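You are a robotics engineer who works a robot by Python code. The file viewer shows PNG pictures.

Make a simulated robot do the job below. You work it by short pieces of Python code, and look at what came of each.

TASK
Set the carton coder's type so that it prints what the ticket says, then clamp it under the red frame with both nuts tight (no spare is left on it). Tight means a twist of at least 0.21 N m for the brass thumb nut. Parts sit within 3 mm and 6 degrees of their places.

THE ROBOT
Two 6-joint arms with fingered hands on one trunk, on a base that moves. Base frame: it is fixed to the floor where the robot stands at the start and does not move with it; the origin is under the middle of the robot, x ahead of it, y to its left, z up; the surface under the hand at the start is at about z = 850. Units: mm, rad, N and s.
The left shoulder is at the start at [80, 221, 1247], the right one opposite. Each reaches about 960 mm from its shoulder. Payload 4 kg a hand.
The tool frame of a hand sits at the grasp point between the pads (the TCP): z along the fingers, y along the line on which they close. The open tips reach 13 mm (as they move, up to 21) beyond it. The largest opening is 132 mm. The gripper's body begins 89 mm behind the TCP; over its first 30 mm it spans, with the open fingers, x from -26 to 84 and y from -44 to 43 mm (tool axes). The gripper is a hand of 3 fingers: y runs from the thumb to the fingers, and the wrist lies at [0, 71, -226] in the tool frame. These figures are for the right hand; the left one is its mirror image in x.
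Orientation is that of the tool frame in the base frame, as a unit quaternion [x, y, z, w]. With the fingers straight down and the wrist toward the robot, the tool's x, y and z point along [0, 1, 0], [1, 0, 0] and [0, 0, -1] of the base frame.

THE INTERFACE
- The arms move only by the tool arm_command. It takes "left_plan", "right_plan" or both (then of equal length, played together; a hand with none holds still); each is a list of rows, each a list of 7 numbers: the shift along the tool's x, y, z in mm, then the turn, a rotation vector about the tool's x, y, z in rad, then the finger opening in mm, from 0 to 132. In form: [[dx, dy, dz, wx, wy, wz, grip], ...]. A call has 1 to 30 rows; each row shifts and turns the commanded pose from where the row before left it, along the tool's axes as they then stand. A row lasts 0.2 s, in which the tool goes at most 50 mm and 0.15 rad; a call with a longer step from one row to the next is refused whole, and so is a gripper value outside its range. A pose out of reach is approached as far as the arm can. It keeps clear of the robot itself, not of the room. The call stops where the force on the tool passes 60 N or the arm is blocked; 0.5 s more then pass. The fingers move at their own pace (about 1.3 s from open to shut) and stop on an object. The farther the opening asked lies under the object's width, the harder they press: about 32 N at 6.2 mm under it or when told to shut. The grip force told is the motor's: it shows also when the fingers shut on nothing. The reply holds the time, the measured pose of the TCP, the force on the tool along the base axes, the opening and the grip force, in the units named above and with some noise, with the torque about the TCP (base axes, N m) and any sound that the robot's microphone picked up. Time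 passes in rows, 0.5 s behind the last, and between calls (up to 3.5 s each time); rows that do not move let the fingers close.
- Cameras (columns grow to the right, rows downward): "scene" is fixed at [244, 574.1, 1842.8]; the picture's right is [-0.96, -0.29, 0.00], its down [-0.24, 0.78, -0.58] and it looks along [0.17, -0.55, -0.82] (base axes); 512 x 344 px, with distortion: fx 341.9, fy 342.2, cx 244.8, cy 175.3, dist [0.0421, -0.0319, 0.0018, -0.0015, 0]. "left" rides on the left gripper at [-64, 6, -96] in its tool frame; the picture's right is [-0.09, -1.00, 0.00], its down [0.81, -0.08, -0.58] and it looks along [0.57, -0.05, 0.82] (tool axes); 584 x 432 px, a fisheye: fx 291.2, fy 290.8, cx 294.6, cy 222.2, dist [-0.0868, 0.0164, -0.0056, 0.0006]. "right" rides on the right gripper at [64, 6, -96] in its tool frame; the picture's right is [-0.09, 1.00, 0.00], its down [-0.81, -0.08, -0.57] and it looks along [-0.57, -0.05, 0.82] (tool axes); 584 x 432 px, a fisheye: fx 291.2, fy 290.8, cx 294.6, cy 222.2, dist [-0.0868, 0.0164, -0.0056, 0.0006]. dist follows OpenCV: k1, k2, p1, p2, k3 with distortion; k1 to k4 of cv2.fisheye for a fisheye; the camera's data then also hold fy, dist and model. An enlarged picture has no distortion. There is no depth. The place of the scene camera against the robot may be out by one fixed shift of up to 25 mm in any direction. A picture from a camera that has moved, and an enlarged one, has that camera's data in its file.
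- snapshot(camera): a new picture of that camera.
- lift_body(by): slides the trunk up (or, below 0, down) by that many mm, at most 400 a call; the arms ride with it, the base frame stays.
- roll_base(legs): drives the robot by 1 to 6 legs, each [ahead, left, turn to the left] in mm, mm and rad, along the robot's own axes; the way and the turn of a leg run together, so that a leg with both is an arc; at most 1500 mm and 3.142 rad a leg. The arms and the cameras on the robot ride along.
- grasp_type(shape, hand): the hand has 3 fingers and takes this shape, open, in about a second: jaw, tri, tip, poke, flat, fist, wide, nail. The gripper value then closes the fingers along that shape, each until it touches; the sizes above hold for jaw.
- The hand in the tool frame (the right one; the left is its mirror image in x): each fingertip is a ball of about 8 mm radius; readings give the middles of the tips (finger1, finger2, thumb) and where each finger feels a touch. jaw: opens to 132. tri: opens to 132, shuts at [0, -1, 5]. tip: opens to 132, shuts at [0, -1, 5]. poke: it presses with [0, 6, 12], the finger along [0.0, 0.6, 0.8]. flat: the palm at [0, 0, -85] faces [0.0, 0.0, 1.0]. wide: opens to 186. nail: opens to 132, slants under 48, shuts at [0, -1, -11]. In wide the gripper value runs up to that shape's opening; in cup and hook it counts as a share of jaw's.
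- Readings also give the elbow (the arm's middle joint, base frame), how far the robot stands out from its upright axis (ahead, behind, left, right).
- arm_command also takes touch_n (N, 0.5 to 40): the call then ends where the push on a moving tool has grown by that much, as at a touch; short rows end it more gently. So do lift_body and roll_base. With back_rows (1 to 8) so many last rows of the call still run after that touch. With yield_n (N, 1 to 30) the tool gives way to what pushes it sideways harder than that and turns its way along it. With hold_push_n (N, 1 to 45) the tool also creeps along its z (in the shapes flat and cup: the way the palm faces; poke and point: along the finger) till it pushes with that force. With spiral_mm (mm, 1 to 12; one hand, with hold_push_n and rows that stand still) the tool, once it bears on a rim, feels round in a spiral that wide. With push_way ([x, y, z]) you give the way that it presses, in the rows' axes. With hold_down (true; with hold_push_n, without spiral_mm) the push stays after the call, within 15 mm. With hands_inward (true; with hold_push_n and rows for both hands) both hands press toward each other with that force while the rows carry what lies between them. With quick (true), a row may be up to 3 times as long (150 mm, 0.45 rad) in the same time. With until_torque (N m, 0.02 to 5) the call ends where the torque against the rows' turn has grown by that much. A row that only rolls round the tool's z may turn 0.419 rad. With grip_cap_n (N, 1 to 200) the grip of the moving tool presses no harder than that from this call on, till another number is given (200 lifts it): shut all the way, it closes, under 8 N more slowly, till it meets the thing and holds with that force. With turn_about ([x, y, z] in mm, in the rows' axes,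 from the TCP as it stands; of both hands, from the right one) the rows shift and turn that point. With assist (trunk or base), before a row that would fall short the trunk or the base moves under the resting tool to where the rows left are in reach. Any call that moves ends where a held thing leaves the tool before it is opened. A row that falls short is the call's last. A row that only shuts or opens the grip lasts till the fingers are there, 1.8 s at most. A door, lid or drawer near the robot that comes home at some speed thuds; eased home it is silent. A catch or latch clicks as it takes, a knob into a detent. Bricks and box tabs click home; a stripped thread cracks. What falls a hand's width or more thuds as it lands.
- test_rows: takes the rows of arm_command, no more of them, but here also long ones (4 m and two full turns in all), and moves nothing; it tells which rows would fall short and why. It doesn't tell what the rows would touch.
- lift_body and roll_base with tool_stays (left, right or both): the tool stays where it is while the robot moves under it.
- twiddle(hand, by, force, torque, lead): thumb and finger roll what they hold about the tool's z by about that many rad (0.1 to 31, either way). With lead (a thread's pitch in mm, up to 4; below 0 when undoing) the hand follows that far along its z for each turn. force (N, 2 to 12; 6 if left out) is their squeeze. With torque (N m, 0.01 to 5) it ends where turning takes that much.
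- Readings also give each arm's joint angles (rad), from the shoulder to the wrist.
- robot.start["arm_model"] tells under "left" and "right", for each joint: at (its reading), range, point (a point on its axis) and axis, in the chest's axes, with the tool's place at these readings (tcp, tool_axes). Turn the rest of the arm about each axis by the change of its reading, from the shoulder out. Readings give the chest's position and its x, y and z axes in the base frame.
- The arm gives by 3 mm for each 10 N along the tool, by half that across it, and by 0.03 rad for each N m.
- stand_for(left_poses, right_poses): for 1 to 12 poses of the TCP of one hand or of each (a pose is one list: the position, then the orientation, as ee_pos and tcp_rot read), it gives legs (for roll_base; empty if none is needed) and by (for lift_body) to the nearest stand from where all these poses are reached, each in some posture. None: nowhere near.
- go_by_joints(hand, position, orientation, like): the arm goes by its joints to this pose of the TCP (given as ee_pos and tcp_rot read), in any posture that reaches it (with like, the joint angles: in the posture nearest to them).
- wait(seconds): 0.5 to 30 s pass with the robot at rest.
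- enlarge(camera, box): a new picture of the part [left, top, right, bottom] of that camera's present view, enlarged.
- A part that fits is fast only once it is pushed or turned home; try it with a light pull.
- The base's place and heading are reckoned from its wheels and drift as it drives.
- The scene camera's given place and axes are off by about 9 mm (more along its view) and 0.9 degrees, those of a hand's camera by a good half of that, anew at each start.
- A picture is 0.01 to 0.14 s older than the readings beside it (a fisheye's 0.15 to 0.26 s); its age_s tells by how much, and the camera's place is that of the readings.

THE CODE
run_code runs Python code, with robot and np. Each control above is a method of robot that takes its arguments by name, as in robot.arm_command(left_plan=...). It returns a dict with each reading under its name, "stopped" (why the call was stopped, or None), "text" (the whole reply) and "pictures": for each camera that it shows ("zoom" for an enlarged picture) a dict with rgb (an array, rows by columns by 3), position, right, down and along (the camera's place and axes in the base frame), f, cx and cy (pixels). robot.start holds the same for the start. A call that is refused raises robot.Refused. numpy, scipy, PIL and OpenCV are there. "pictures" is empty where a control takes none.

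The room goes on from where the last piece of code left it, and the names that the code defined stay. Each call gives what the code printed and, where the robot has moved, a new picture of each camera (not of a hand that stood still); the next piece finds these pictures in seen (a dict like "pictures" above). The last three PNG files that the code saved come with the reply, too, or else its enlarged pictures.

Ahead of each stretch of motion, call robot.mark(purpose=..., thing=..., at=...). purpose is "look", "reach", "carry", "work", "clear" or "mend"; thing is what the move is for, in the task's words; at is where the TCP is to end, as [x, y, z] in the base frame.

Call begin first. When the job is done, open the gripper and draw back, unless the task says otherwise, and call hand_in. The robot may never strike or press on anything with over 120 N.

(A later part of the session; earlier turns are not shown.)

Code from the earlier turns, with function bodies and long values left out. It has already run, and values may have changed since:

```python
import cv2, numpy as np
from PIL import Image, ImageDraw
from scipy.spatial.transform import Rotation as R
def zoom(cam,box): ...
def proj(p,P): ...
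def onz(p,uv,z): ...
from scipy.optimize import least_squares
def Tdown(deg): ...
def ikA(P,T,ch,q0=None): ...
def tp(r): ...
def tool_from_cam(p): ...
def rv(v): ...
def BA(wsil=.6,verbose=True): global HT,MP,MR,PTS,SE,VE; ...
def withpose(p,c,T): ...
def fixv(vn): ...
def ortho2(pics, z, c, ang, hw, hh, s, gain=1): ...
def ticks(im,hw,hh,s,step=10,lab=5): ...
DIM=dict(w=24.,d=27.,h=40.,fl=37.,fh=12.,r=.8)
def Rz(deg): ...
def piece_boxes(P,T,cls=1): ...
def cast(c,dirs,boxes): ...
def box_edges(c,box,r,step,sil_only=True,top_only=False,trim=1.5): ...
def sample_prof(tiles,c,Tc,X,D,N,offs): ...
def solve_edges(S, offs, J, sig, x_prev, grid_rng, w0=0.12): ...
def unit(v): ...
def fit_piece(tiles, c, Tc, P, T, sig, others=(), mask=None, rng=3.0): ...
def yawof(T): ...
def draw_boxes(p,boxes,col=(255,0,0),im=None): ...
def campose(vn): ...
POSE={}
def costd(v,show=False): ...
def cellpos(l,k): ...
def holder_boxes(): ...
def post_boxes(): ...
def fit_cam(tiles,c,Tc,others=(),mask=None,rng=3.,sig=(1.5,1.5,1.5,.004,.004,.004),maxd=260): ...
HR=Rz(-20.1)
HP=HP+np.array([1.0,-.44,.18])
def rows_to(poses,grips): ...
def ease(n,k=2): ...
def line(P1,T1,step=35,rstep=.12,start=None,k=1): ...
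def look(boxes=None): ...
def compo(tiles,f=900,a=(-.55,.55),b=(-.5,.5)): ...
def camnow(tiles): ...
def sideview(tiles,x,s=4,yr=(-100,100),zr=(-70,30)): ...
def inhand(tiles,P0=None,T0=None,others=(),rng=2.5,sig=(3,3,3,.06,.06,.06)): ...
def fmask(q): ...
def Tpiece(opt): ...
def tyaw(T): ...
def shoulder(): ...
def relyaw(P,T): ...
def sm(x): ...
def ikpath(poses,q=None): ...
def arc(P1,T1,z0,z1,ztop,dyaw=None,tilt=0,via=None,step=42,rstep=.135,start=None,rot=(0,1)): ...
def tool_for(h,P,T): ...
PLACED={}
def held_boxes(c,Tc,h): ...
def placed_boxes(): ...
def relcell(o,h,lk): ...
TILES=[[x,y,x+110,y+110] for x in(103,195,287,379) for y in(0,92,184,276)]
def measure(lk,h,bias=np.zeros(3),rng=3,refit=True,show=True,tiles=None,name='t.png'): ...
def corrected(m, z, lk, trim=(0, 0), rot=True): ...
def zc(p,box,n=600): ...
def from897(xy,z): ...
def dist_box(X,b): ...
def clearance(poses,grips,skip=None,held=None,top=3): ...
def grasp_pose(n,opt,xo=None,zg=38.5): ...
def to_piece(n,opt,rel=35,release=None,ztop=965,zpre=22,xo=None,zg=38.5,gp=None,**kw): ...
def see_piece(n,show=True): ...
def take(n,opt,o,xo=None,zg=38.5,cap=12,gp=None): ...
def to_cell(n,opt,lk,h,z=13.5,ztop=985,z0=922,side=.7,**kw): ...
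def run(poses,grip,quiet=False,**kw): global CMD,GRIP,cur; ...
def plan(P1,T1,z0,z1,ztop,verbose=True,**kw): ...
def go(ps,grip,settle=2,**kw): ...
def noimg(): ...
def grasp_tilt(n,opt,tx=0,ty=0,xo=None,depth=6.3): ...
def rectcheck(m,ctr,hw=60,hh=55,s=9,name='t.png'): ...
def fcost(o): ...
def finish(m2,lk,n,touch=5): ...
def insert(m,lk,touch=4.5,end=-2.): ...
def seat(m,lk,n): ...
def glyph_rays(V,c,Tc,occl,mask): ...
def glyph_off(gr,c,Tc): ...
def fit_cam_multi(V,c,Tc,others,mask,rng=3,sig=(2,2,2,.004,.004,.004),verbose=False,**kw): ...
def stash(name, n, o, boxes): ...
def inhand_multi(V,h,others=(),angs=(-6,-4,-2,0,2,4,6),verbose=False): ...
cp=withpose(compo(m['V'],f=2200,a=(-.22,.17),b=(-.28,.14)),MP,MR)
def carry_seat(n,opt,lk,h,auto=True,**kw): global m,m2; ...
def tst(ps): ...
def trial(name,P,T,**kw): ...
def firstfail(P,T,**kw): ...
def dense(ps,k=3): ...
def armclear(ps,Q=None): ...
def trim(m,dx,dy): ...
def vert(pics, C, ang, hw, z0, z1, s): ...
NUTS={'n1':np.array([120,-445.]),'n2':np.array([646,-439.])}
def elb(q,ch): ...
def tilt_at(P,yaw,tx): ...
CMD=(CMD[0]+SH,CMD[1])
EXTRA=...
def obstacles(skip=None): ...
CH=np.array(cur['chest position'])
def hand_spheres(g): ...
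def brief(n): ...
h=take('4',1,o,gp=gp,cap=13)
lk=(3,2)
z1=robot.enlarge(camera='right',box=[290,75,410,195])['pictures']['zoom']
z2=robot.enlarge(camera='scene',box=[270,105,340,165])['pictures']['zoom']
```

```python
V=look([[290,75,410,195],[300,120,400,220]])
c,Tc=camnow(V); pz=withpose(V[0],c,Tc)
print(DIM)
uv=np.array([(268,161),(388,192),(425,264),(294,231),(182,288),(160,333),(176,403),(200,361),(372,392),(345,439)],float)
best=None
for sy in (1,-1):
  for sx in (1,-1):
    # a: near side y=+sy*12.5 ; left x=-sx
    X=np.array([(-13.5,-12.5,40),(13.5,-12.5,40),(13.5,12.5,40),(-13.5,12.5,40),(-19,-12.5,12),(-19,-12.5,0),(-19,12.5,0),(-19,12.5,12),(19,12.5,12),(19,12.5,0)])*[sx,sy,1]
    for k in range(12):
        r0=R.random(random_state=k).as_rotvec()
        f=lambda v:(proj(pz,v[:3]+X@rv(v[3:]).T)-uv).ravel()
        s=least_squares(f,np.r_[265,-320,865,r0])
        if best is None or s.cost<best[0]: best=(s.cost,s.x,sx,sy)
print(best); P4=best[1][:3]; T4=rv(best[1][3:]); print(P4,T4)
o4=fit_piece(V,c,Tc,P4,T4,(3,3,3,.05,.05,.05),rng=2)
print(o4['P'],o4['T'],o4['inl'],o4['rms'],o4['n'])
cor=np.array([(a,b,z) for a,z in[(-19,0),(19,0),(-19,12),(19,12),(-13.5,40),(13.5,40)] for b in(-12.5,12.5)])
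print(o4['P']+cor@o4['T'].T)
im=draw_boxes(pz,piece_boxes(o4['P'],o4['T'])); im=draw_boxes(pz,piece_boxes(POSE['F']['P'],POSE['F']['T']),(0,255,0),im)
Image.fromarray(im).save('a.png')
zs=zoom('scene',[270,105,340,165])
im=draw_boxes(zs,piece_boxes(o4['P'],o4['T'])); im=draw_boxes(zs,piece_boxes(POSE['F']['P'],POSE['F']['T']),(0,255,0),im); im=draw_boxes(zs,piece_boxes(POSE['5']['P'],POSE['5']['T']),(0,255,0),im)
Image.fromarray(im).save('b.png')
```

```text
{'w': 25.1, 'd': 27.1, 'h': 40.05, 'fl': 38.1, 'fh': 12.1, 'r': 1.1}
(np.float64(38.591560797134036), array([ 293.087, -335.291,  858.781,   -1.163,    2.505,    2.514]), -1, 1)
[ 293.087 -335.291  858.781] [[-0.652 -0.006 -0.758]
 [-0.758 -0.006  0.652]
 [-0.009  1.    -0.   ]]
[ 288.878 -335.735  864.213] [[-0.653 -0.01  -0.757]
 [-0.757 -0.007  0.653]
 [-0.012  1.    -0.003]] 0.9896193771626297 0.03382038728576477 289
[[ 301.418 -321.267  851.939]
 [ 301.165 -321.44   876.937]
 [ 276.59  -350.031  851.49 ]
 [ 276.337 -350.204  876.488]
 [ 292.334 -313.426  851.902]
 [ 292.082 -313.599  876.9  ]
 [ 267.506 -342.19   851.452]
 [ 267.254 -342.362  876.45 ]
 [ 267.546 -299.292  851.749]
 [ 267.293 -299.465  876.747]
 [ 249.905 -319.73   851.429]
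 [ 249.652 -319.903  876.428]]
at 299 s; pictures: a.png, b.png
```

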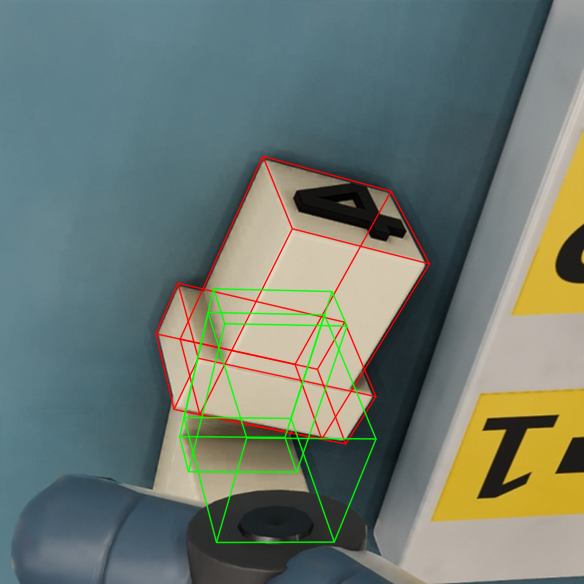

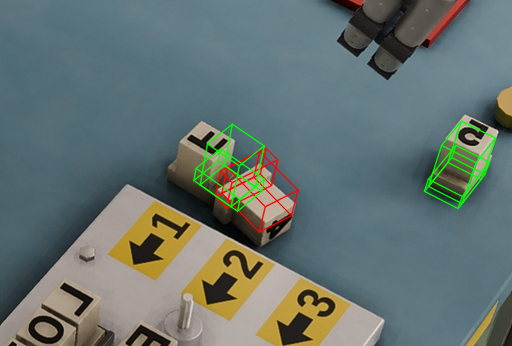

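```python
V=look([[x,y,x+110,y+110] for x in(80,170,290,380,470) for y in(0,90,150)])
c,Tc=camnow(V); print(c, CMD[0], tp(cur)[0])
oc=fit_cam_multi(V,c,Tc,placed_boxes(),None,rng=5,sig=(3,3,3,.008,.008,.008))
print(oc['c']-c,R.from_matrix(oc['Tc']@Tc.T).as_rotvec(True),oc['inl'],oc['rms'],oc['n'])
cp=withpose(compo(V,f=500,a=(-.95,.95),b=(-1,.25)),oc['c'],oc['Tc'])
o4=fit_piece(V,oc['c'],oc['Tc'],o4['P'],o4['T'],(4,4,4,.05,.05,.05),rng=4)
print(o4['P'],o4['T'],o4['inl'],o4['rms'],o4['n'])
im=draw_boxes(cp,piece_boxes(o4['P'],o4['T'])); im=draw_boxes(cp,piece_boxes(POSE['5']['P'],POSE['5']['T'])+holder_boxes()[:3]+placed_boxes(),(0,255,0),im)
Image.fromarray(im).save('a.png')
zs=zoom('scene',[240,100,360,200])
im=draw_boxes(zs,piece_boxes(o4['P'],o4['T'])); im=draw_boxes(zs,piece_boxes(POSE['F']['P'],POSE['F']['T']),(0,255,0),im); im=draw_boxes(zs,piece_boxes(POSE['5']['P'],POSE['5']['T'])+holder_boxes()[:1]+post_boxes(),(0,255,0),im)
Image.fromarray(im).save('b.png')
```

```text
[ 132.436 -331.353 1049.721] [ 221.2 -366.8  972.8] [ 221.2 -366.8  972.8]
Traceback (most recent call last):
  File "code131", line 3, in <module>
    oc=fit_cam_multi(V,c,Tc,placed_boxes(),None,rng=5,sig=(3,3,3,.008,.008,.008))
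  File "code67", line 27, in fit_cam_multi
    for a,b in((0,-2),(0,2),(-1.8,0),(1.8,0),(0,-1),(0,1)):best.append(fit_cam(V,o['c']+HR@np.array([a,b,0]),Tc,others,mask,rng=.75,sig=sig,**kw))
                                                                                 ~^^^^^
TypeError: 'NoneType' object is not subscriptable
at 299 s; pictures: 1295_zoom.png, 1296_zoom.png, 1297_zoom.png
```

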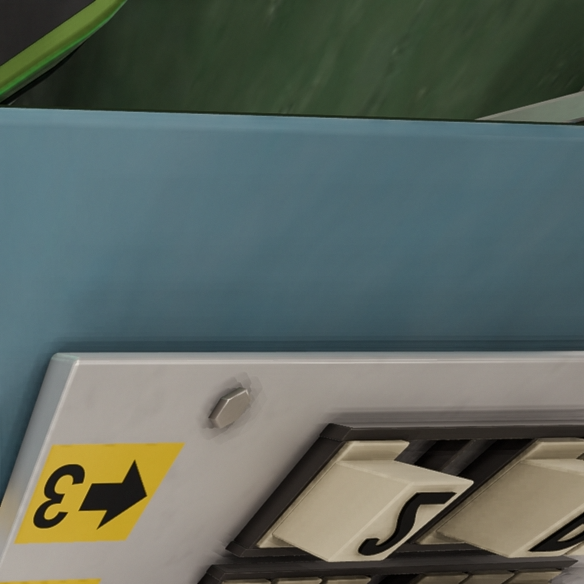

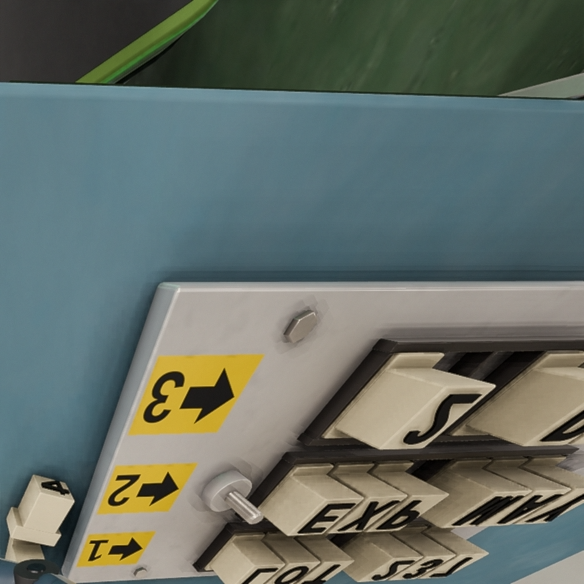

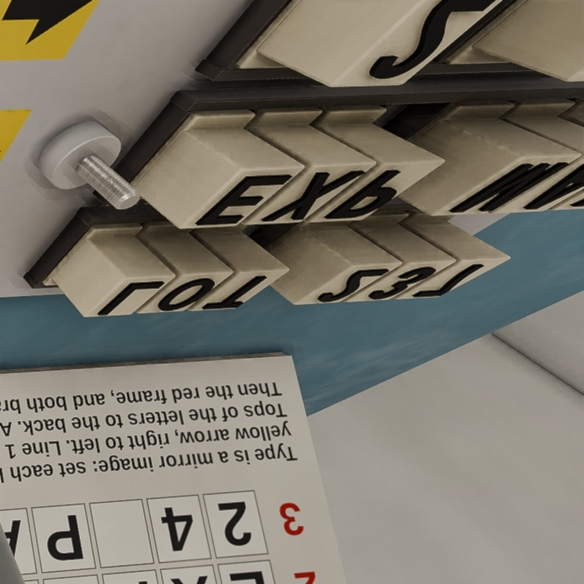

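```python
cp=withpose(compo(V,f=500,a=(-.95,.95),b=(-1,.25)),c,Tc)
im=draw_boxes(cp,piece_boxes(o4['P'],o4['T'])); im=draw_boxes(cp,piece_boxes(POSE['5']['P'],POSE['5']['T'])+post_boxes()+placed_boxes(),(0,255,0),im)
Image.fromarray(im).save('a.png')
zs=zoom('scene',[240,100,360,200])
im=draw_boxes(zs,piece_boxes(o4['P'],o4['T'])); im=draw_boxes(zs,piece_boxes(POSE['F']['P'],POSE['F']['T']),(0,255,0),im); im=draw_boxes(zs,piece_boxes(POSE['5']['P'],POSE['5']['T'])+post_boxes(),(0,255,0),im)
Image.fromarray(im).save('b.png')
o5=fit_piece(V,c,Tc,POSE['5']['P'],POSE['5']['T'],(4,4,3,.002,.002,.05),rng=4); print(o5['P'],POSE['5']['P'],o5['inl'])
```

```text
[ 146.829 -384.223  849.585] [ 150.106 -380.935  850.4  ] 0.49056603773584906
at 299 s; pictures: a.png, b.png
```

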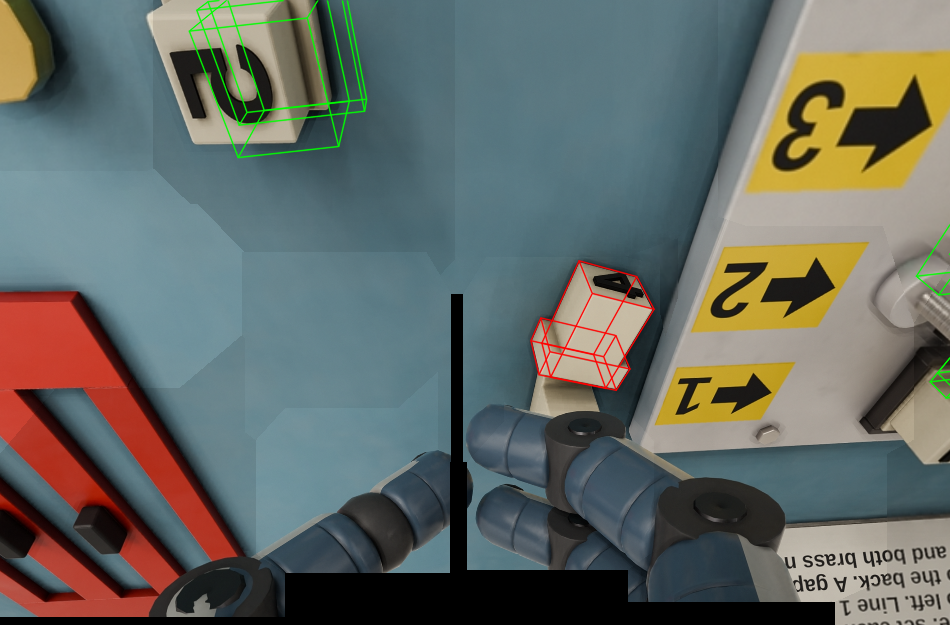

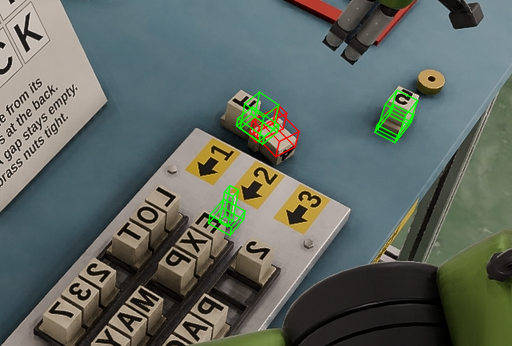

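```python
s=robot.snapshot(camera='right'); print(s['text'][:900]); print(list(s.keys()))
print(tool_from_cam(s['pictures']['right'])); print(tp(cur)); print(tool_from_cam(V[0])[0])
noimg()
```

```text
taken
['stopped', 'text', 'taken', 'pictures']
(array([ 221.261, -366.6  ,  973.284]), array([[-0.891,  0.337,  0.303],
       [ 0.336,  0.94 , -0.054],
       [-0.304,  0.054, -0.951]]))
(array([ 221.2, -366.8,  972.8]), array([[-0.891,  0.336,  0.304],
       [ 0.337,  0.94 , -0.05 ],
       [-0.303,  0.058, -0.951]]))
[ 221.261 -366.6    973.284]
at 299 s; pictures: none, as the robot has not moved
```

```python
za=withpose(zoom('right',[440,60,560,220]),c,Tc)
im=draw_boxes(za,post_boxes()+placed_boxes(),(0,255,0))
Image.fromarray(im).save('a.png')
zs=zoom('scene',[260,140,330,200])
im=draw_boxes(zs,post_boxes()+placed_boxes(),(0,255,0))
Image.fromarray(im).save('b.png')
print(za['f'],za['cx'],za['cy'],za['rgb'].shape,MP,MR, HP)
print(zoom('right',[440,60,560,220])['along'],Tc[:,2])
for n in['zoom','proj','compo']:brief(n)
```

```text
273.4 -2.4 586.1 (584, 584, 3) [  67.807    7.642 -101.771] [[-0.086 -0.816 -0.572]
 [ 0.996 -0.071 -0.048]
 [-0.001 -0.574  0.819]] [343.54  -61.539 870.48 ]
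[ 0.74  -0.287 -0.608] [ 0.742 -0.281 -0.608]
## zoom (cam, box) 
  
  robot enlarge|self cam, box b l0 ->b int round b (1) (1) JB ->b ('camera', 'box') (2) 'pictures' [] 'zoom' [] ret 
  
  ->b
## proj (p, P) 
  
  np asarray P float (2) ->P, P p 'position' [] - ->d 
  d, p 'right' [] @ ->x, d p 'down' [] @ ->y, d p 'along' [] @ ->z 
  p get|self 'fy' p 'f' [] (2) ->fy 
  p get|self 'model' (1) ->m 
  m 'fisheye' bool(==) JF 
  np hypot x, y (2) ->r np arctan2 r, z (2) ->th, p 'dist' [] ->k 
  th 1 k 0 [] th 2 ** * + k 1 [] th 4 ** * + k 2 [] th 6 ** * + k 3 [] th 8 ** * + * ->td 
  td np maximum r 1e-09 (2) / ->s 
  np stack p 'f' [] x * s * p 'cx' [] + fy, y * s * p 'cy' [] + l2 -1 (2) ret 
  x, z / ->a, y z / ->b 
  m 'radial' bool(==) JF 
  p 'dist' [] ->k1 ->k2 ->p1 ->p2 ->k3 a, a * b, b * + ->r2 1 k1 r2 * + k2 r2 * r2 * + k3 r2 3 ** * + ->c 
  a c * 2 p1 * a * b * + p2 r2 2 a * a * + * + b c * p1 r2 2 b * b * + * + 2 p2 * a * b * + ->b, a 
  np stack p 'f' [] a * p 'cx' [] + fy, b * p 'cy' [] + l2 -1 (2) ret
## compo (tiles, f=900, a=(-0.55, 0.55), b=(-0.5, 0.5)) 
  
  int a 1 [] a 0 [] - f * (1) ->W int b 1 [] b 0 [] - f * (1) ->H np meshgrid|self a 0 [] np arange|self W (1) f / + b 0 [] np arange|self H (1) f / + (2) ->A, B 
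  np zeros|self H, W 3 t3 np uint8 (2) ->out np zeros|self H, W t2 (1) ->best 
  tiles ->p 
  p 'f' [] A * p 'cx' [] + astype|self np float32 (1) ->u, p 'f' [] B * p 'cy' [] + astype|self np float32 (1) ->v, p 'rgb' [] shape None 2 ->h, w 
  np minimum|self np minimum|self u, w 1 - u - (2) np minimum|self v, h 1 - v - (2) (2) ->m, m best > ->k 
  k any|self (0) JT JB cv2 remap|self p 'rgb' [] u, v cv2 INTER_LINEAR (4) k [] out k -> m k [] best k -> JB 
  
  dict tiles 0 [] (1) ->q q update|self out, f a 0 [] neg f * b 0 [] neg f * ('rgb', 'f', 'cx', 'cy') (4) q pop|self 'bl' None (2) q ret
at 299 s; pictures: a.png, b.png
```

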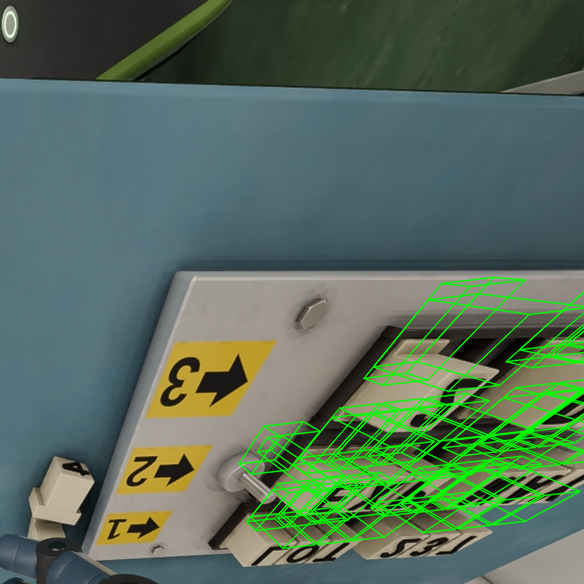

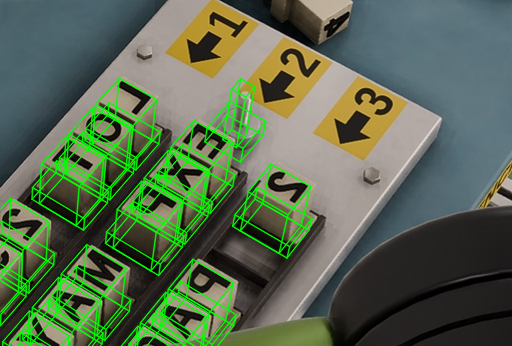

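```python
robot.mark(purpose='mend',thing='type 4',at=CMD[0].tolist())
cur=robot.wait(seconds=0.6); print(tp(cur),cur['time_s'])
V=look([[x,y,x+110,y+110] for x in(80,170,260,350,440) for y in(0,90,150)])
c,Tc=camnow(V); print(c)
cp=withpose(compo(V,f=500,a=(-.95,1.05),b=(-1,.25)),c,Tc)
im=draw_boxes(cp,piece_boxes(o4['P'],o4['T'])); im=draw_boxes(cp,piece_boxes(POSE['5']['P'],POSE['5']['T'])+post_boxes()+placed_boxes(),(0,255,0),im)
Image.fromarray(im).save('a.png')
```

```text
(array([ 220.1, -367.9,  971.7]), array([[-0.889,  0.344,  0.303],
       [ 0.344,  0.937, -0.055],
       [-0.303,  0.055, -0.951]])) 299.6
[ 132.074 -332.015 1049.506]
at 300 s; pictures: scene, a.png
```

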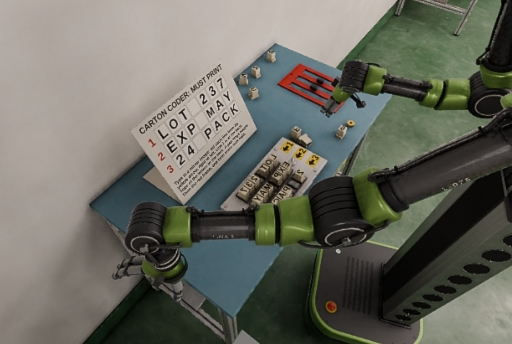

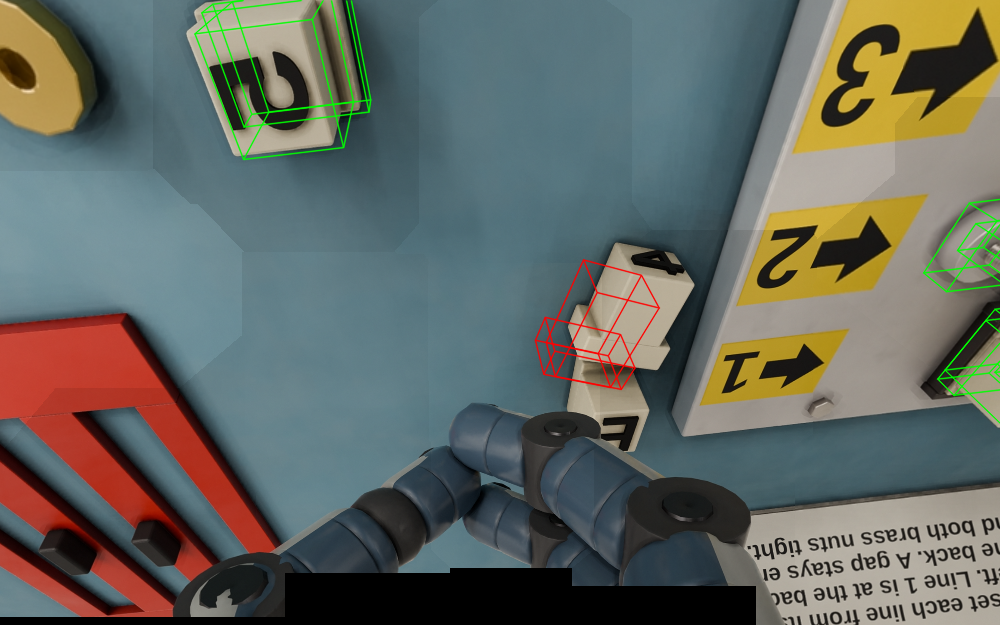

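```python
V=look([[310,75,410,175],[300,120,400,220],[150,0,250,100]])
c,Tc=camnow(V); pz=withpose(V[0],c,Tc)
# initial: corner (614,243) of compo is top/near-table corner
P0=o4['P']+(onz(cp,(614,243),850.4)-onz(cp,(585,260),850.4))
o4=fit_piece(V,c,Tc,P0,o4['T'],(4,4,3,.05,.05,.05),rng=4)
print(o4['P'],o4['T'],o4['inl'],o4['rms'],o4['n'])
o5=fit_piece(V,c,Tc,POSE['5']['P'],POSE['5']['T'],(4,4,3,.002,.002,.05),rng=4); print(o5['P'],POSE['5']['P'],o5['inl'])
pz2=withpose(V[1],c,Tc)
im=draw_boxes(pz2,piece_boxes(o4['P'],o4['T']))
Image.fromarray(im).save('a.png')
zs=zoom('scene',[275,115,325,160])
im=draw_boxes(zs,piece_boxes(o4['P'],o4['T']))
im=draw_boxes(zs,piece_boxes(POSE['F']['P'],POSE['F']['T']),(0,255,0),im)
Image.fromarray(im).save('b.png')
print('plate',onz(cp,(686,435),866),onz(cp,(671,412),850.4),onz(cp,(799,0),850.4), holder_boxes()[0])
```

```text
[ 288.376 -319.637  863.743] [[-0.602 -0.006 -0.799]
 [-0.799  0.003  0.602]
 [-0.001  1.    -0.007]] 0.993103448275862 0.04346487771189168 290
[ 148.728 -382.866  850.896] [ 150.106 -380.935  850.4  ] 0.9887218045112782
plate [ 362.105 -295.199  866.   ] [ 357.89  -297.755  850.4  ] [ 203.753 -241.059  850.4  ] (array([272.826, -35.662, 875.48 ]), array([[ 0.939,  0.344,  0.   ],
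       [-0.344,  0.939,  0.   ],
       [ 0.   ,  0.   ,  1.   ]]), array([  1.8  , 100.025,   5.   ]), 2)
at 300 s; pictures: a.png, b.png
```

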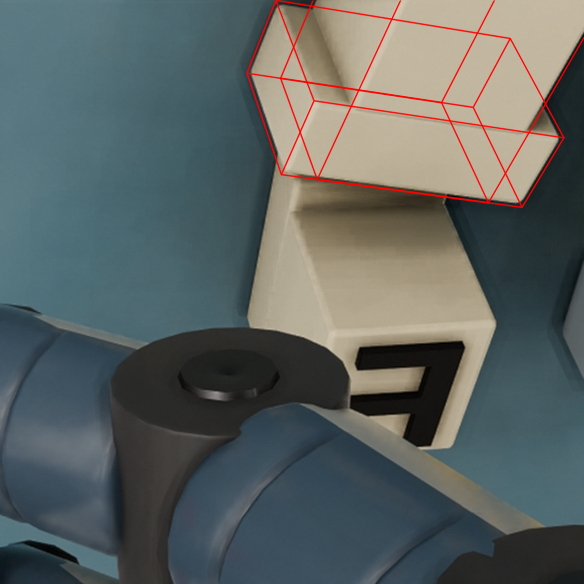

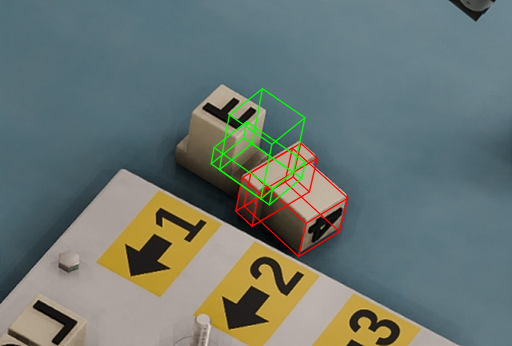

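```python
a,b,d=[onz(pz2,u,890.4) for u in[(331,332),(495,323),(454,448)]]
print(a,b,d,np.linalg.norm(a-b),np.linalg.norm(d-b))
PF=(a+d)/2; PF[2]=850.4; yF=np.degrees(np.arctan2(*(b-d)[1::-1])); print(PF,yF)
oF=fit_piece(V,c,Tc,PF,Rz(yF),(2,2,.5,.002,.002,.05),others=piece_boxes(o4['P'],o4['T']),rng=2); print(oF['P'],yawof(oF['T']),oF['inl'])
F0=dict(POSE['F']); POSE['F']=dict(P=np.r_[oF['P'][:2],850.4],T=Rz(yawof(oF['T'])))
print('F moved',POSE['F']['P']-F0['P'],yawof(POSE['F']['T'])-yawof(F0['T']))
# plate edges
cp=withpose(compo(look([[x,y,x+110,y+110] for x in(300,380,440) for y in(0,60,130)]),f=600,a=(.1,1.05),b=(-1,.1)),c,Tc)
Image.fromarray(cp['rgb']).save('a.png')
print('glyph frame', o4['T'])
```

```text
[ 295.838 -335.527  890.4  ] [ 306.138 -313.419  890.4  ] [ 330.68 -323.9   890.4 ] 24.389547734084278 26.686923313063584
[ 313.259 -329.714  850.4  ] 156.87401419943808
[ 312.681 -329.965  851.063] 155.32213339486577 0.775330396475771
F moved [17.215  4.263  0.   ] 4.128645047081875
glyph frame [[-0.602 -0.006 -0.799]
 [-0.799  0.003  0.602]
 [-0.001  1.    -0.007]]
at 300 s; pictures: a.png
```

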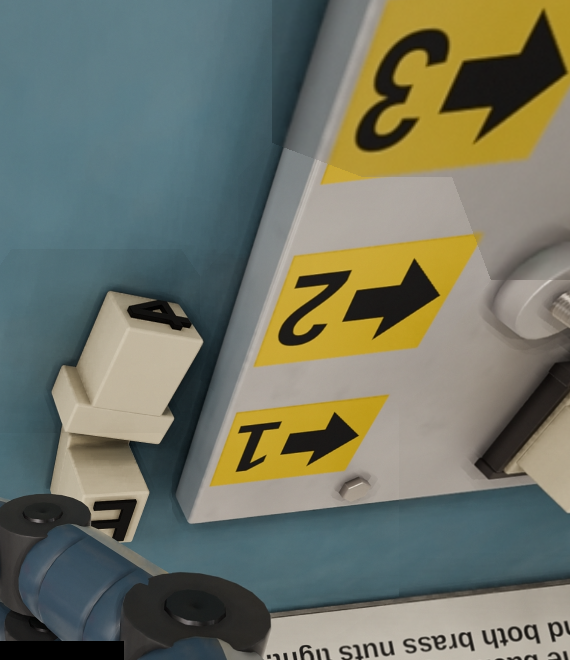

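```python
for n in ['ikA','ikpath','elb','armclear']: brief(n)
print(EXTRA.keys(), NUTS)
P4=np.r_[o4['P'][:2],850.4+12.5]; u=unit(np.r_[o4['T'][:2,2],0]); up=np.array([0,0,1.]); T4=np.c_[np.cross(up,u),up,u]
POSE['4']=dict(P=P4,T=T4)
def grip4(beta,zc=26.5,yc=3.5):
    b=np.radians(beta)
    z=np.array([0,-np.cos(b),-np.sin(b)]); y=np.array([-1.,0,0]); Tp=np.c_[np.cross(y,z),y,z]
    Pp=np.array([0,yc,zc])-Tp@np.array([0,-1,4.5])
    return Pp,Tp   # tool in piece frame
for beta in (15,20,25,30):
    Pp,Tp=grip4(beta); P=P4+T4@Pp; T=T4@Tp
    print(beta,P,tyaw(T),ikA(P,T,CH))
```

```text
## ikA (P, T, ch, q0=None) 
  
  np array|self P float (2) ->P 
  q0 JN 
  ch np array|self l0 (76, -221, 0) (1) + ->sh, P sh - ->d np arctan2|self d 1 [] d 0 [] (2) ->az np arctan2|self T (1, 1) [] T (0, 1) [] (2) ->yaw 
  yaw, az - np pi + 2 np pi * % np pi - ->rel 
  az neg 0.3 0 1.5 0.6 np sin|self rel (1) * -1 * -1.4 rel neg l7 ->q0 
  AM 'right' [] ->m, m 'range' [] ->old -3 3 l2 -2 3 l2 0 0 l2 0.03 3 l2 -4 4 l2 -3 3 l2 -4 4 l2 l7 m 'range' -> 
  ik P, T q0 40 ch ('it', 'ch') (5) ->q, e 
  old, m 'range' -> 
  np minimum|self q RG None None s2 0 t2 [] - RG None None s2 1 t2 [] q - (2) ACT [] ->mg 
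  min q 3 [] 0.35 - RG (3, 1) [] q 3 [] - (2) mg 2 -> 
  q, e 0.001 bool(<) JF mg min|self (0) t2 ret -9 t2 ret 
  
  old, m 'range' -> 
 
## ikpath (poses, q=None) 
  
  q JN np array|self cur 'right_joint angles' [] (1) JF q ->q l0 ->Q np array|self cur 'chest position' [] (1) ->ch 
  poses ->p, t 
  ikA p, t ch, q (4) ->q, mg Q append|self np r_ q, mg t2 [] (1) JB 
  
  np array|self Q (1) ret
## elb (q, ch) 
  fk q True ch ('full', 'ch') (3) 2 [] 3 [] ch - ret
## armclear (ps, Q=None) 
  
  Q JN ikpath ps (1) JF Q ->Q l0 ->X 
  Q ->q 
  fk q None 7 True ('full',) (2) 2 [] ->pts 
  X np linspace|self 0 1 8 (3) u l0 ->u, pts 3 [] pts 5 [] pts 3 [] - u * + JB ->u += ->X JB 
  
  np array|self X (1) ->X 'ticket' TICK t2 'wall' WALL t2 t2 n b m0 ->n, b n round float dist_box X, b (2) min|self (0) 60 - (1) 1 (2) JB ->b ->n ret 
  
  ->u 
  
  ->b ->n
dict_keys(['frame', 'nut1', 'nut2']) {'n1': array([ 120., -445.]), 'n2': array([ 646., -439.])}
15 [ 266.883 -302.191  870.747] 53.002141094618864 (array([-0.212, -0.075,  0.   ,  1.416, -0.619, -1.749, -0.604]), np.float64(0.25814641922183434))
20 [ 266.584 -301.965  870.629] 53.002141094618864 (array([-0.256, -0.102,  0.   ,  1.425, -0.659, -1.725, -0.511]), np.float64(0.2821237622688453))
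25 [ 266.295 -301.747  870.478] 53.002141094618864 (array([-0.303, -0.124,  0.   ,  1.422, -0.7  , -1.705, -0.412]), np.float64(0.3023264057024402))
30 [ 266.016 -301.537  870.297] 53.002141094618864 (array([-0.351, -0.14 ,  0.   ,  1.409, -0.742, -1.689, -0.309]), np.float64(0.31781779937963894))
at 300 s; pictures: none, as the robot has not moved
```

```python
Pp,Tp=grip4(22,yc=4)
h4=dict(P=-Tp.T@Pp,T=Tp.T)
def setdown(xy,hd,lean=0):
    # piece upright, fingers point to heading hd (piece -y)
    Tq=Rz(hd+90)@rv([np.radians(lean),0,0])
    Pq=np.r_[xy,850.4]+Rz(hd+90)@np.array([0,-12.5,0])+Tq@np.array([0,12.5,0])
    return Pq+Tq@Pp,Tq@Tp
q0=np.array(cur['right_joint angles'])
for xy in[(230,-450),(330,-450),(390,-440)]:
  for lean in(0,12):
    for hd in range(-170,60,20):
        P,T=setdown(xy,hd,lean)
        best=None
        for seed in (None,[-.5,-.3,0,1.8,-1,-.8,-2.2],[.3,-.3,0,1.8,0,-.5,2.5],[-.3,-.3,0,1.8,1,-.8,2.]):
            q,mg=ikA(P,T,CH,None if seed is None else np.array(seed,float))
            if best is None or mg>best[1]: best=(q,mg)
        if best[1]>-.1: print(xy,lean,hd,np.round(best[0],2),round(best[1],2),np.round(elb(best[0],CH)),clearance([(P,T)],25,skip='4',top=2))
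```

```text
(230, -450) 0 -110 [-0.2   0.08  0.    0.81 -1.46 -1.24 -2.25] 0.46 [ 141. -208. -371.] [('F', 6.9), ('5', 22.1)]
(230, -450) 0 -90 [-0.21 -0.15  0.    1.06 -1.66 -0.98 -2.28] 0.71 [  58. -225. -376.] [('5', 7.0), ('F', 26.4)]
(230, -450) 0 -70 [-0.07 -0.33  0.    1.19 -2.12 -0.63 -2.06] 0.74 [  -8. -226. -367.] [('5', -6.7), ('nut1', 23.2)]
(230, -450) 0 -50 [ 0.46 -0.41  0.    1.24 -0.66  0.53  2.32] 0.69 [ -28. -169. -358.] [('5', -0.0), ('nut1', 16.7)]
(230, -450) 0 -30 [ 1.05 -0.35  0.    1.21  1.54 -1.16 -0.4 ] 0.8 [  30. -140. -365.] [('5', -0.0), ('nut1', 17.3)]
(230, -450) 0 -10 [ 1.25 -0.18  0.    1.09  1.19 -1.57 -0.45] 0.43 [  66. -191. -375.] [('5', 4.7), ('frame', 9.3)]
(230, -450) 0 10 [ 1.25  0.03  0.    0.86  0.96 -1.81 -0.59] 0.2 [  92. -269. -373.] [('5', 6.2), ('frame', 7.6)]
(230, -450) 0 30 [ 1.17  0.37  0.    0.36  0.7  -1.84 -0.85] 0.01 [ 141. -379. -336.] [('frame', 7.9), ('5', 18.9)]
(230, -450) 12 -150 [ 0.03  0.37  0.    0.55 -1.09 -1.47 -2.06] 0.2 [ 248. -226. -335.] [('F', 32.9), ('frame', 37.4)]
(230, -450) 12 -130 [-0.06  0.12  0.    0.92 -1.2  -1.33 -2.26] 0.57 [ 160. -216. -367.] [('F', 27.9), ('frame', 42.0)]
(230, -450) 12 -110 [-0.11 -0.08  0.    1.15 -1.3  -1.09 -2.38] 0.62 [  85. -220. -377.] [('5', 22.6), ('F', 35.7)]
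(230, -450) 12 -90 [-0.09 -0.25  0.    1.32 -1.44 -0.77 -2.45] 0.56 [  19. -226. -372.] [('5', 10.8), ('frame', 40.4)]
(230, -450) 12 -70 [ 0.1  -0.39  0.    1.42 -1.85 -0.3  -2.3 ] 0.7 [ -32. -209. -361.] [('5', 10.6), ('nut1', 33.0)]
(230, -450) 12 -50 [ 0.54 -0.45  0.    1.45  1.76 -0.43 -0.01] 0.7 [ -34. -154. -354.] [('5', 21.6), ('frame', 28.8)]
(230, -450) 12 -30 [ 0.97 -0.38  0.    1.41  1.33 -1.08  0.  ] 0.77 [  16. -134. -362.] [('frame', 20.7), ('5', 24.1)]
(230, -450) 12 -10 [ 1.14 -0.24  0.    1.31  1.1  -1.51 -0.12] 0.5 [  54. -173. -373.] [('frame', 16.8), ('5', 24.9)]
(230, -450) 12 10 [ 1.15 -0.06  0.    1.14  0.91 -1.79 -0.29] 0.22 [  82. -235. -376.] [('frame', 15.9), ('5', 19.6)]
(230, -450) 12 30 [ 1.1   0.14  0.    0.9   0.7  -1.94 -0.5 ] 0.06 [ 117. -302. -365.] [('frame', 17.6), ('5', 20.7)]
(230, -450) 12 50 [ 1.01  0.4   0.    0.5   0.45 -1.95 -0.77] 0.06 [ 173. -375. -330.] [('frame', 21.6), ('5', 38.0)]
(330, -450) 0 -90 [-0.15  0.14  0.    0.72 -1.73 -0.94 -2.22] 0.37 [ 166. -208. -365.] [('F', -1.9), ('posts', 18.0)]
(330, -450) 0 -70 [-0.04 -0.08  0.    0.99 -2.11 -0.59 -2.1 ] 0.64 [  82. -221. -377.] [('F', -0.0), ('5', 64.6)]
(330, -450) 0 -50 [ 0.24 -0.2   0.    1.1  -0.27  0.39  2.05] 0.75 [  38. -211. -375.] [('F', 11.2), ('5', 17.5)]
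(330, -450) 0 -30 [ 0.63 -0.19  0.    1.09  1.8  -0.82 -0.39] 0.74 [  48. -200. -375.] [('5', 3.8), ('F', 21.8)]
(330, -450) 0 -10 [ 0.88 -0.06  0.    0.96  1.41 -1.29 -0.37] 0.61 [  87. -234. -376.] [('5', 18.1), ('frame', 28.7)]
(330, -450) 0 10 [ 0.96  0.19  0.    0.65  1.15 -1.59 -0.53] 0.3 [ 138. -311. -360.] [('frame', 21.2), ('nut1', 45.1)]
(330, -450) 12 -110 [-0.08  0.24  0.    0.76 -1.35 -1.05 -2.3 ] 0.41 [ 200. -211. -355.] [('F', 20.7), ('posts', 54.1)]
(330, -450) 12 -90 [-0.06  0.01  0.    1.06 -1.44 -0.74 -2.46] 0.54 [ 117. -218. -374.] [('F', 25.9), ('posts', 66.6)]
(330, -450) 12 -70 [ 0.06 -0.16  0.    1.23 -1.64 -0.33 -2.5 ] 0.51 [  55. -219. -376.] [('F', 24.7), ('frame', 70.4)]
(330, -450) 12 -50 [ 0.32 -0.24  0.    1.31  1.8  -0.22  0.07] 0.91 [  27. -205. -373.] [('F', 31.4), ('5', 49.8)]
(330, -450) 12 -30 [ 0.61 -0.22  0.    1.29  1.43 -0.78  0.13] 0.94 [  40. -196. -374.] [('F', 30.0), ('5', 44.2)]
(330, -450) 12 -10 [ 0.81 -0.1   0.    1.17  1.23 -1.25  0.  ] 0.75 [  77. -222. -377.] [('F', 38.2), ('frame', 39.1)]
(330, -450) 12 10 [ 0.89  0.09  0.    0.96  1.05 -1.58 -0.18] 0.42 [ 122. -278. -369.] [('frame', 34.4), ('F', 57.1)]
(330, -450) 12 30 [ 0.88  0.37  0.    0.55  0.83 -1.74 -0.45] 0.2 [ 184. -354. -335.] [('frame', 34.6), ('F', 73.3)]
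(390, -440) 0 -70 [-0.07  0.1   0.    0.78 -2.11 -0.62 -2.08] 0.43 [ 150. -216. -369.] [('F', -1.7), ('posts', 42.7)]
(390, -440) 0 -50 [ 0.15 -0.06  0.    0.96 -0.04  0.37  1.86] 0.61 [  92. -223. -376.] [('F', -2.0), ('5', 39.5)]
(390, -440) 0 -30 [ 0.46 -0.07  0.    0.98  1.95 -0.7  -0.45] 0.63 [  85. -225. -376.] [('F', 9.9), ('5', 18.1)]
(390, -440) 0 -10 [ 0.7   0.05  0.    0.84  1.52 -1.15 -0.37] 0.49 [ 119. -257. -372.] [('F', 29.1), ('5', 40.9)]
(390, -440) 0 10 [ 0.81  0.36  0.    0.37  1.26 -1.46 -0.59] 0.02 [ 191. -344. -337.] [('frame', 35.7), ('F', 39.2)]
(390, -440) 12 -90 [-0.08  0.2   0.    0.81 -1.49 -0.75 -2.38] 0.46 [ 188. -212. -359.] [('F', 31.8), ('posts', 54.2)]
(390, -440) 12 -70 [ 0.02  0.01  0.    1.07 -1.63 -0.37 -2.49] 0.52 [ 116. -222. -374.] [('F', 27.7), ('ticket', 72.0)]
(390, -440) 12 -50 [ 0.22 -0.1   0.    1.18  1.92 -0.13 -0.  ] 0.83 [  77. -221. -377.] [('F', 29.3), ('5', 75.9)]
(390, -440) 12 -30 [ 0.46 -0.1   0.    1.18  1.47 -0.65  0.17] 0.83 [  77. -221. -377.] [('F', 31.5), ('5', 66.5)]
(390, -440) 12 -10 [ 0.66  0.01  0.    1.06  1.29 -1.12  0.04] 0.71 [ 108. -246. -374.] [('F', 42.1), ('frame', 63.3)]
(390, -440) 12 10 [ 0.75  0.21  0.    0.81  1.12 -1.46 -0.15] 0.46 [ 159. -299. -359.] [('F', 43.5), ('frame', 56.6)]
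at 300 s; pictures: none, as the robot has not moved
```

```python
e1=onz(cp,(177,495),850.4); e2=onz(cp,(323,8),850.4); 
for zt_ in(866,868,870.4): print(zt_,onz(cp,(190,521),zt_),onz(cp,(352,8),zt_))
print(e1,e2, HR.T@(e1-HP),HR.T@(e2-HP))
yE=(HR.T@(e1-HP))[1]; xE=(HR.T@(e1-HP))[0]
EXTRA['plate']=[(np.r_[HP[:2],860.4],HR,np.array([xE,-yE,10.]),2)]
print(EXTRA['frame'])
def grip4(beta=4,gam=3,psi=13,zm=20.5,hf=19.5,g=43,gap=1.8):
    b=np.radians(beta)
    z=np.array([0,-np.cos(b),-np.sin(b)]); y=np.array([-1.,0,0]); Tp=np.c_[np.cross(y,z),y,z]
    Tp=rv([0,np.radians(psi),0])@Tp
    Tp=Tp@rv([np.radians(gam),0,0])
    fm=np.array([-(16.25+8+gap),hf-12.5,zm])
    return fm-Tp@np.array([0,g/2+8,4.8]),Tp
for kw in [dict(),dict(gam=-3),dict(gam=-6,hf=19),dict(gam=-3,beta=0),dict(gam=-3,beta=8),dict(gam=-3,hf=20.5)]:
    Pp,Tp=grip4(**kw); P=P4+T4@Pp; T=T4@Tp
    tips=np.array([[12.3,29.5,4.8],[-12.3,29.5,4.8],[0,-29.5,4]])@Tp.T+Pp
    print(kw,np.round(tips+[0,12.5,0],1).tolist(),round(tyaw(T),1),clearance([(P,T)],43,top=3))
```

```text
866 [ 360.669 -296.457  866.   ] [ 202.015 -243.08   866.   ]
868 [ 358.178 -296.845  868.   ] [ 201.253 -244.049  868.   ]
870.4 [ 355.188 -297.31   870.4  ] [ 200.338 -245.212  870.4  ]
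[ 358.714 -297.036  850.4  ] [ 204.721 -242.327  850.4  ] [  95.181 -215.939  -20.08 ] [ -68.234 -217.483  -20.08 ]
[(array([ 284.164, -630.206,  854.4  ]), array([[ 0.93 ,  0.367,  0.   ],
       [-0.367,  0.93 ,  0.   ],
       [ 0.   ,  0.   ,  1.   ]]), array([144.,  91.,   4.]), 0), (array([ 284.164, -630.206,  865.4  ]), array([[ 0.93 ,  0.367,  0.   ],
       [-0.367,  0.93 ,  0.   ],
       [ 0.   ,  0.   ,  1.   ]]), array([17., 34.,  8.]), 0)]
{} [[-23.3, 18.6, 32.5], [-28.8, 20.4, 8.5], [31.4, 23.4, 7.5]] 65.8 [('plate', 0.3), ('4', 1.6), ('F', 12.7)]
{'gam': -3} [[-23.3, 18.6, 32.5], [-28.8, 20.4, 8.5], [31.4, 17.2, 7.1]] 66.2 [('plate', 1.3), ('4', 1.6), ('F', 12.7)]
{'gam': -6, 'hf': 19} [[-23.3, 18.1, 32.5], [-28.8, 19.9, 8.5], [31.1, 13.6, 6.9]] 66.4 [('plate', 1.5), ('4', 1.6), ('F', 12.5)]
{'gam': -3, 'beta': 0} [[-23.3, 19.5, 32.5], [-28.8, 19.5, 8.5], [31.4, 17.2, 7.2]] 66.0 [('4', 1.6), ('plate', 1.9), ('F', 12.4)]
{'gam': -3, 'beta': 8} [[-23.3, 17.8, 32.4], [-28.8, 21.2, 8.6], [31.3, 17.2, 6.9]] 66.4 [('plate', 0.7), ('4', 1.6), ('F', 13.1)]
{'gam': -3, 'hf': 20.5} [[-23.3, 19.6, 32.5], [-28.8, 21.4, 8.5], [31.4, 18.2, 7.1]] 66.2 [('4', 1.6), ('plate', 2.0), ('F', 13.1)]
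at 300 s; pictures: none, as the robot has not moved
```

```python
KW4=dict(gam=-4,beta=3,hf=19.7)
Pp,Tp=grip4(**KW4)
EXTRA['table']=[(np.array([350,-300,830.4]),HR,np.array([400,700,20.]),0)]
res=[]
for xy in[(x,y) for x in(200,230,260,290) for y in(-420,-450,-480)]:
  for lean in(14,18):
    for hd in (-120,-110,-100,-90,-80):
        P,T=setdown(xy,hd,lean)
        q,mg=ikA(P,T,CH,np.array([-.2,0,0,1,-1.5,-1,-2.2]))
        cl=dict(clearance([(P,T)],45,skip='4',top=40)); tb=cl.pop('table'); k=min(cl,key=cl.get)
        res.append((min(cl[k],mg*60),xy,lean,hd,round(mg,2),k,cl[k],tb,np.round(elb(q,CH))[1],np.round(q,2)))
for r_ in sorted(res,key=lambda r:-r[0])[:14]: print(r_)
print()
for r_ in sorted([r for r in res if r[2]==14],key=lambda r:-r[0])[:5]: print(r_)
```

```text
(11.3, (230, -480), 18, -90, np.float64(0.42), 'frame', 11.3, 3.7, np.float64(-221.0), array([-0.07, -0.1 ,  0.  ,  1.02, -1.55, -0.85, -2.59]))
(10.7, (230, -450), 18, -90, np.float64(0.42), 'F', 10.7, 3.7, np.float64(-220.0), array([-0.19, -0.09,  0.  ,  1.01, -1.48, -0.94, -2.58]))
(9.5, (230, -450), 14, -90, np.float64(0.49), 'F', 9.5, 2.7, np.float64(-216.0), array([-0.21, -0.04,  0.  ,  0.89, -1.56, -1.  , -2.51]))
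(8.7, (230, -480), 14, -90, np.float64(0.5), 'F', 8.7, 2.7, np.float64(-219.0), array([-0.1 , -0.06,  0.  ,  0.9 , -1.64, -0.92, -2.51]))
(8.2, (200, -480), 18, -110, np.float64(0.47), 'frame', 8.2, 3.7, np.float64(-218.0), array([-0.07,  0.03,  0.  ,  0.87, -1.37, -1.12, -2.53]))
(7.6, (230, -480), 14, -80, np.float64(0.53), 'frame', 7.6, 2.7, np.float64(-222.0), array([-0.06, -0.16,  0.  ,  1.  , -1.8 , -0.76, -2.47]))
(7.1, (230, -480), 18, -80, np.float64(0.44), 'frame', 7.1, 3.7, np.float64(-222.0), array([-0.02, -0.2 ,  0.  ,  1.1 , -1.71, -0.67, -2.56]))
(6.6, (260, -480), 18, -80, np.float64(0.43), 'F', 6.6, 3.7, np.float64(-221.0), array([-0.02, -0.12,  0.  ,  1.04, -1.7 , -0.67, -2.57]))
(6.3, (200, -480), 18, -100, np.float64(0.43), '5', 6.3, 3.7, np.float64(-220.0), array([-0.08, -0.08,  0.  ,  0.99, -1.44, -1.  , -2.57]))
(6.3, (230, -450), 18, -80, np.float64(0.43), '5', 6.3, 3.7, np.float64(-226.0), array([-0.16, -0.19,  0.  ,  1.1 , -1.61, -0.79, -2.58]))
(4.7, (200, -480), 14, -100, np.float64(0.5), '5', 4.7, 2.7, np.float64(-218.0), array([-0.11, -0.03,  0.  ,  0.87, -1.51, -1.06, -2.5 ]))
(4.7, (230, -450), 14, -80, np.float64(0.5), '5', 4.7, 2.7, np.float64(-224.0), array([-0.2 , -0.15,  0.  ,  0.99, -1.69, -0.86, -2.5 ]))
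(4.4, (230, -420), 18, -90, np.float64(0.44), '5', 4.4, 3.7, np.float64(-218.0), array([-0.3 , -0.07,  0.  ,  0.99, -1.42, -1.03, -2.57]))
(2.8, (230, -480), 18, -100, np.float64(0.44), 'F', 2.8, 3.7, np.float64(-218.0), array([-0.07,  0.  ,  0.  ,  0.9 , -1.45, -0.99, -2.56]))

(9.5, (230, -450), 14, -90, np.float64(0.49), 'F', 9.5, 2.7, np.float64(-216.0), array([-0.21, -0.04,  0.  ,  0.89, -1.56, -1.  , -2.51]))
(8.7, (230, -480), 14, -90, np.float64(0.5), 'F', 8.7, 2.7, np.float64(-219.0), array([-0.1 , -0.06,  0.  ,  0.9 , -1.64, -0.92, -2.51]))
(7.6, (230, -480), 14, -80, np.float64(0.53), 'frame', 7.6, 2.7, np.float64(-222.0), array([-0.06, -0.16,  0.  ,  1.  , -1.8 , -0.76, -2.47]))
(4.7, (200, -480), 14, -100, np.float64(0.5), '5', 4.7, 2.7, np.float64(-218.0), array([-0.11, -0.03,  0.  ,  0.87, -1.51, -1.06, -2.5 ]))
(4.7, (230, -450), 14, -80, np.float64(0.5), '5', 4.7, 2.7, np.float64(-224.0), array([-0.2 , -0.15,  0.  ,  0.99, -1.69, -0.86, -2.5 ]))
at 300 s; pictures: none, as the robot has not moved
```

```python
sc=robot.snapshot(camera='scene')['pictures']['scene']
for uvp in[(391,92),(330,185),(238,315)]: X=onz(sc,uvp,850.4); print(X,HR.T@(X-HP))
print(onz(withpose(zoom('right',[440,60,560,220]),c,Tc),[(300,88)][0],850.4))
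res=[]
def regrip(xy,hd,ty=0,tx=0):
    T=Tdown(hd+270)@rv([np.radians(tx),0,0])@rv([0,np.radians(ty),0])
    return np.r_[xy,850.4+33]-T@np.array([0,-1,4.5]),T
for xy in[(x,y) for x in range(150,460,30) for y in range(-500,-270,30)]:
  if clearance([(np.r_[xy,875.],Tdown(160))],45,skip='4',top=40)[0][1]<6: continue
  for hd in (-150,-140,-130,-120,-110,-100):
        P,T=setdown(xy,hd,20)
        cl=dict(clearance([(P,T)],45,skip='4',top=40)); tb=cl.pop('table'); k=min(cl,key=cl.get)
        if cl[k]<4: continue
        q,mg=ikA(P,T,CH,np.array([-.2,0,0,1,-1.5,-1,-2.2]))
        if mg<0: continue
        q2,mg2=ikA(*regrip(xy,hd),CH,np.array([.2,0,0,1.2,-.5,-1,-2.7]))
        res.append((round(min(cl[k],mg*60,mg2*150),1),xy,hd,round(mg,2),round(mg2,2),k,cl[k],np.round(q,2),np.round(q2,2)))
for r_ in sorted(res,key=lambda r:-r[0])[:16]: print(*r_)
noimg()
```

```text
[ -24.97  -698.996  850.4  ] [-126.997 -725.274  -20.08 ]
[ 151.326 -146.457  850.4  ] [-151.324 -145.802  -20.08 ]
[329.568 354.473 850.4  ] [-156.087  385.873  -20.08 ]
[ 156.778 -200.941  850.4  ]
7.4 (150, -320) -110 0.48 0.27 plate 7.4 [-0.63  0.02  0.    0.91 -1.03 -1.52 -2.38] [ 0.1  -0.57  0.    1.86 -0.27 -0.63 -2.74]
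5.3 (150, -320) -120 0.44 0.59 2b 5.3 [-0.54  0.1   0.    0.81 -0.98 -1.57 -2.33] [ 0.03 -0.56  0.    1.86 -0.48 -0.72 -2.38]
4.7 (150, -380) -120 0.55 0.07 5 4.7 [-0.37  0.02  0.    0.91 -1.08 -1.46 -2.42] [ 0.4  -0.53  0.    1.84 -0.14 -0.62 -2.94]
4.6 (150, -380) -130 0.45 0.44 5 4.6 [-0.29  0.11  0.    0.8  -1.03 -1.52 -2.36] [ 0.32 -0.52  0.    1.84 -0.37 -0.69 -2.56]
-8.9 (150, -350) -110 0.54 -0.06 5 5.8 [-0.54 -0.03  0.    0.97 -1.08 -1.46 -2.43] [ 0.3  -0.56  0.    1.86 -0.05 -0.6  -3.06]
-16.9 (180, -320) -100 0.56 -0.11 plate 4.9 [-0.65  0.    0.    0.93 -1.12 -1.41 -2.45] [ 0.16 -0.5   0.    1.83 -0.02 -0.63 -3.11]
-25.2 (150, -320) -100 0.54 -0.17 plate 7.4 [-0.72 -0.06  0.    1.01 -1.08 -1.47 -2.43] [ 0.19 -0.58  0.    1.86  0.02 -0.59 -3.17]
-45.1 (210, -350) -100 0.51 -0.3 plate 7.4 [-0.51  0.03  0.    0.9  -1.19 -1.31 -2.49] [ 0.27 -0.41  0.    1.77  0.11 -0.67 -3.3 ]
-52.6 (150, -380) -110 0.54 -0.35 5 4.0 [-0.45 -0.07  0.    1.01 -1.13 -1.4  -2.46] [ 0.47 -0.53  0.    1.84  0.14 -0.63 -3.35]
-72.9 (150, -350) -100 0.54 -0.49 5 9.4 [-0.63 -0.11  0.    1.06 -1.13 -1.4  -2.46] [ 0.38 -0.55  0.    1.85  0.23 -0.63 -3.49]
-93.1 (210, -470) -110 0.45 -0.62 F 6.2 [-0.09  0.03  0.    0.9  -1.32 -1.12 -2.55] [ 0.67 -0.28  0.    1.68  0.31 -0.75 -3.62]
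-106.7 (330, -500) -100 0.01 -0.71 F 6.3 [ 0.01  0.39  0.    0.36 -1.6  -0.9  -2.37] [ 0.57  0.04  0.    1.36  0.36 -0.78 -3.71]
-134.6 (210, -470) -100 0.4 -0.9 5 8.4 [-0.1  -0.07  0.    1.02 -1.39 -1.   -2.6 ] [ 0.72 -0.26  0.    1.66  0.46 -0.84 -3.9 ]
at 300 s; pictures: none, as the robot has not moved
```

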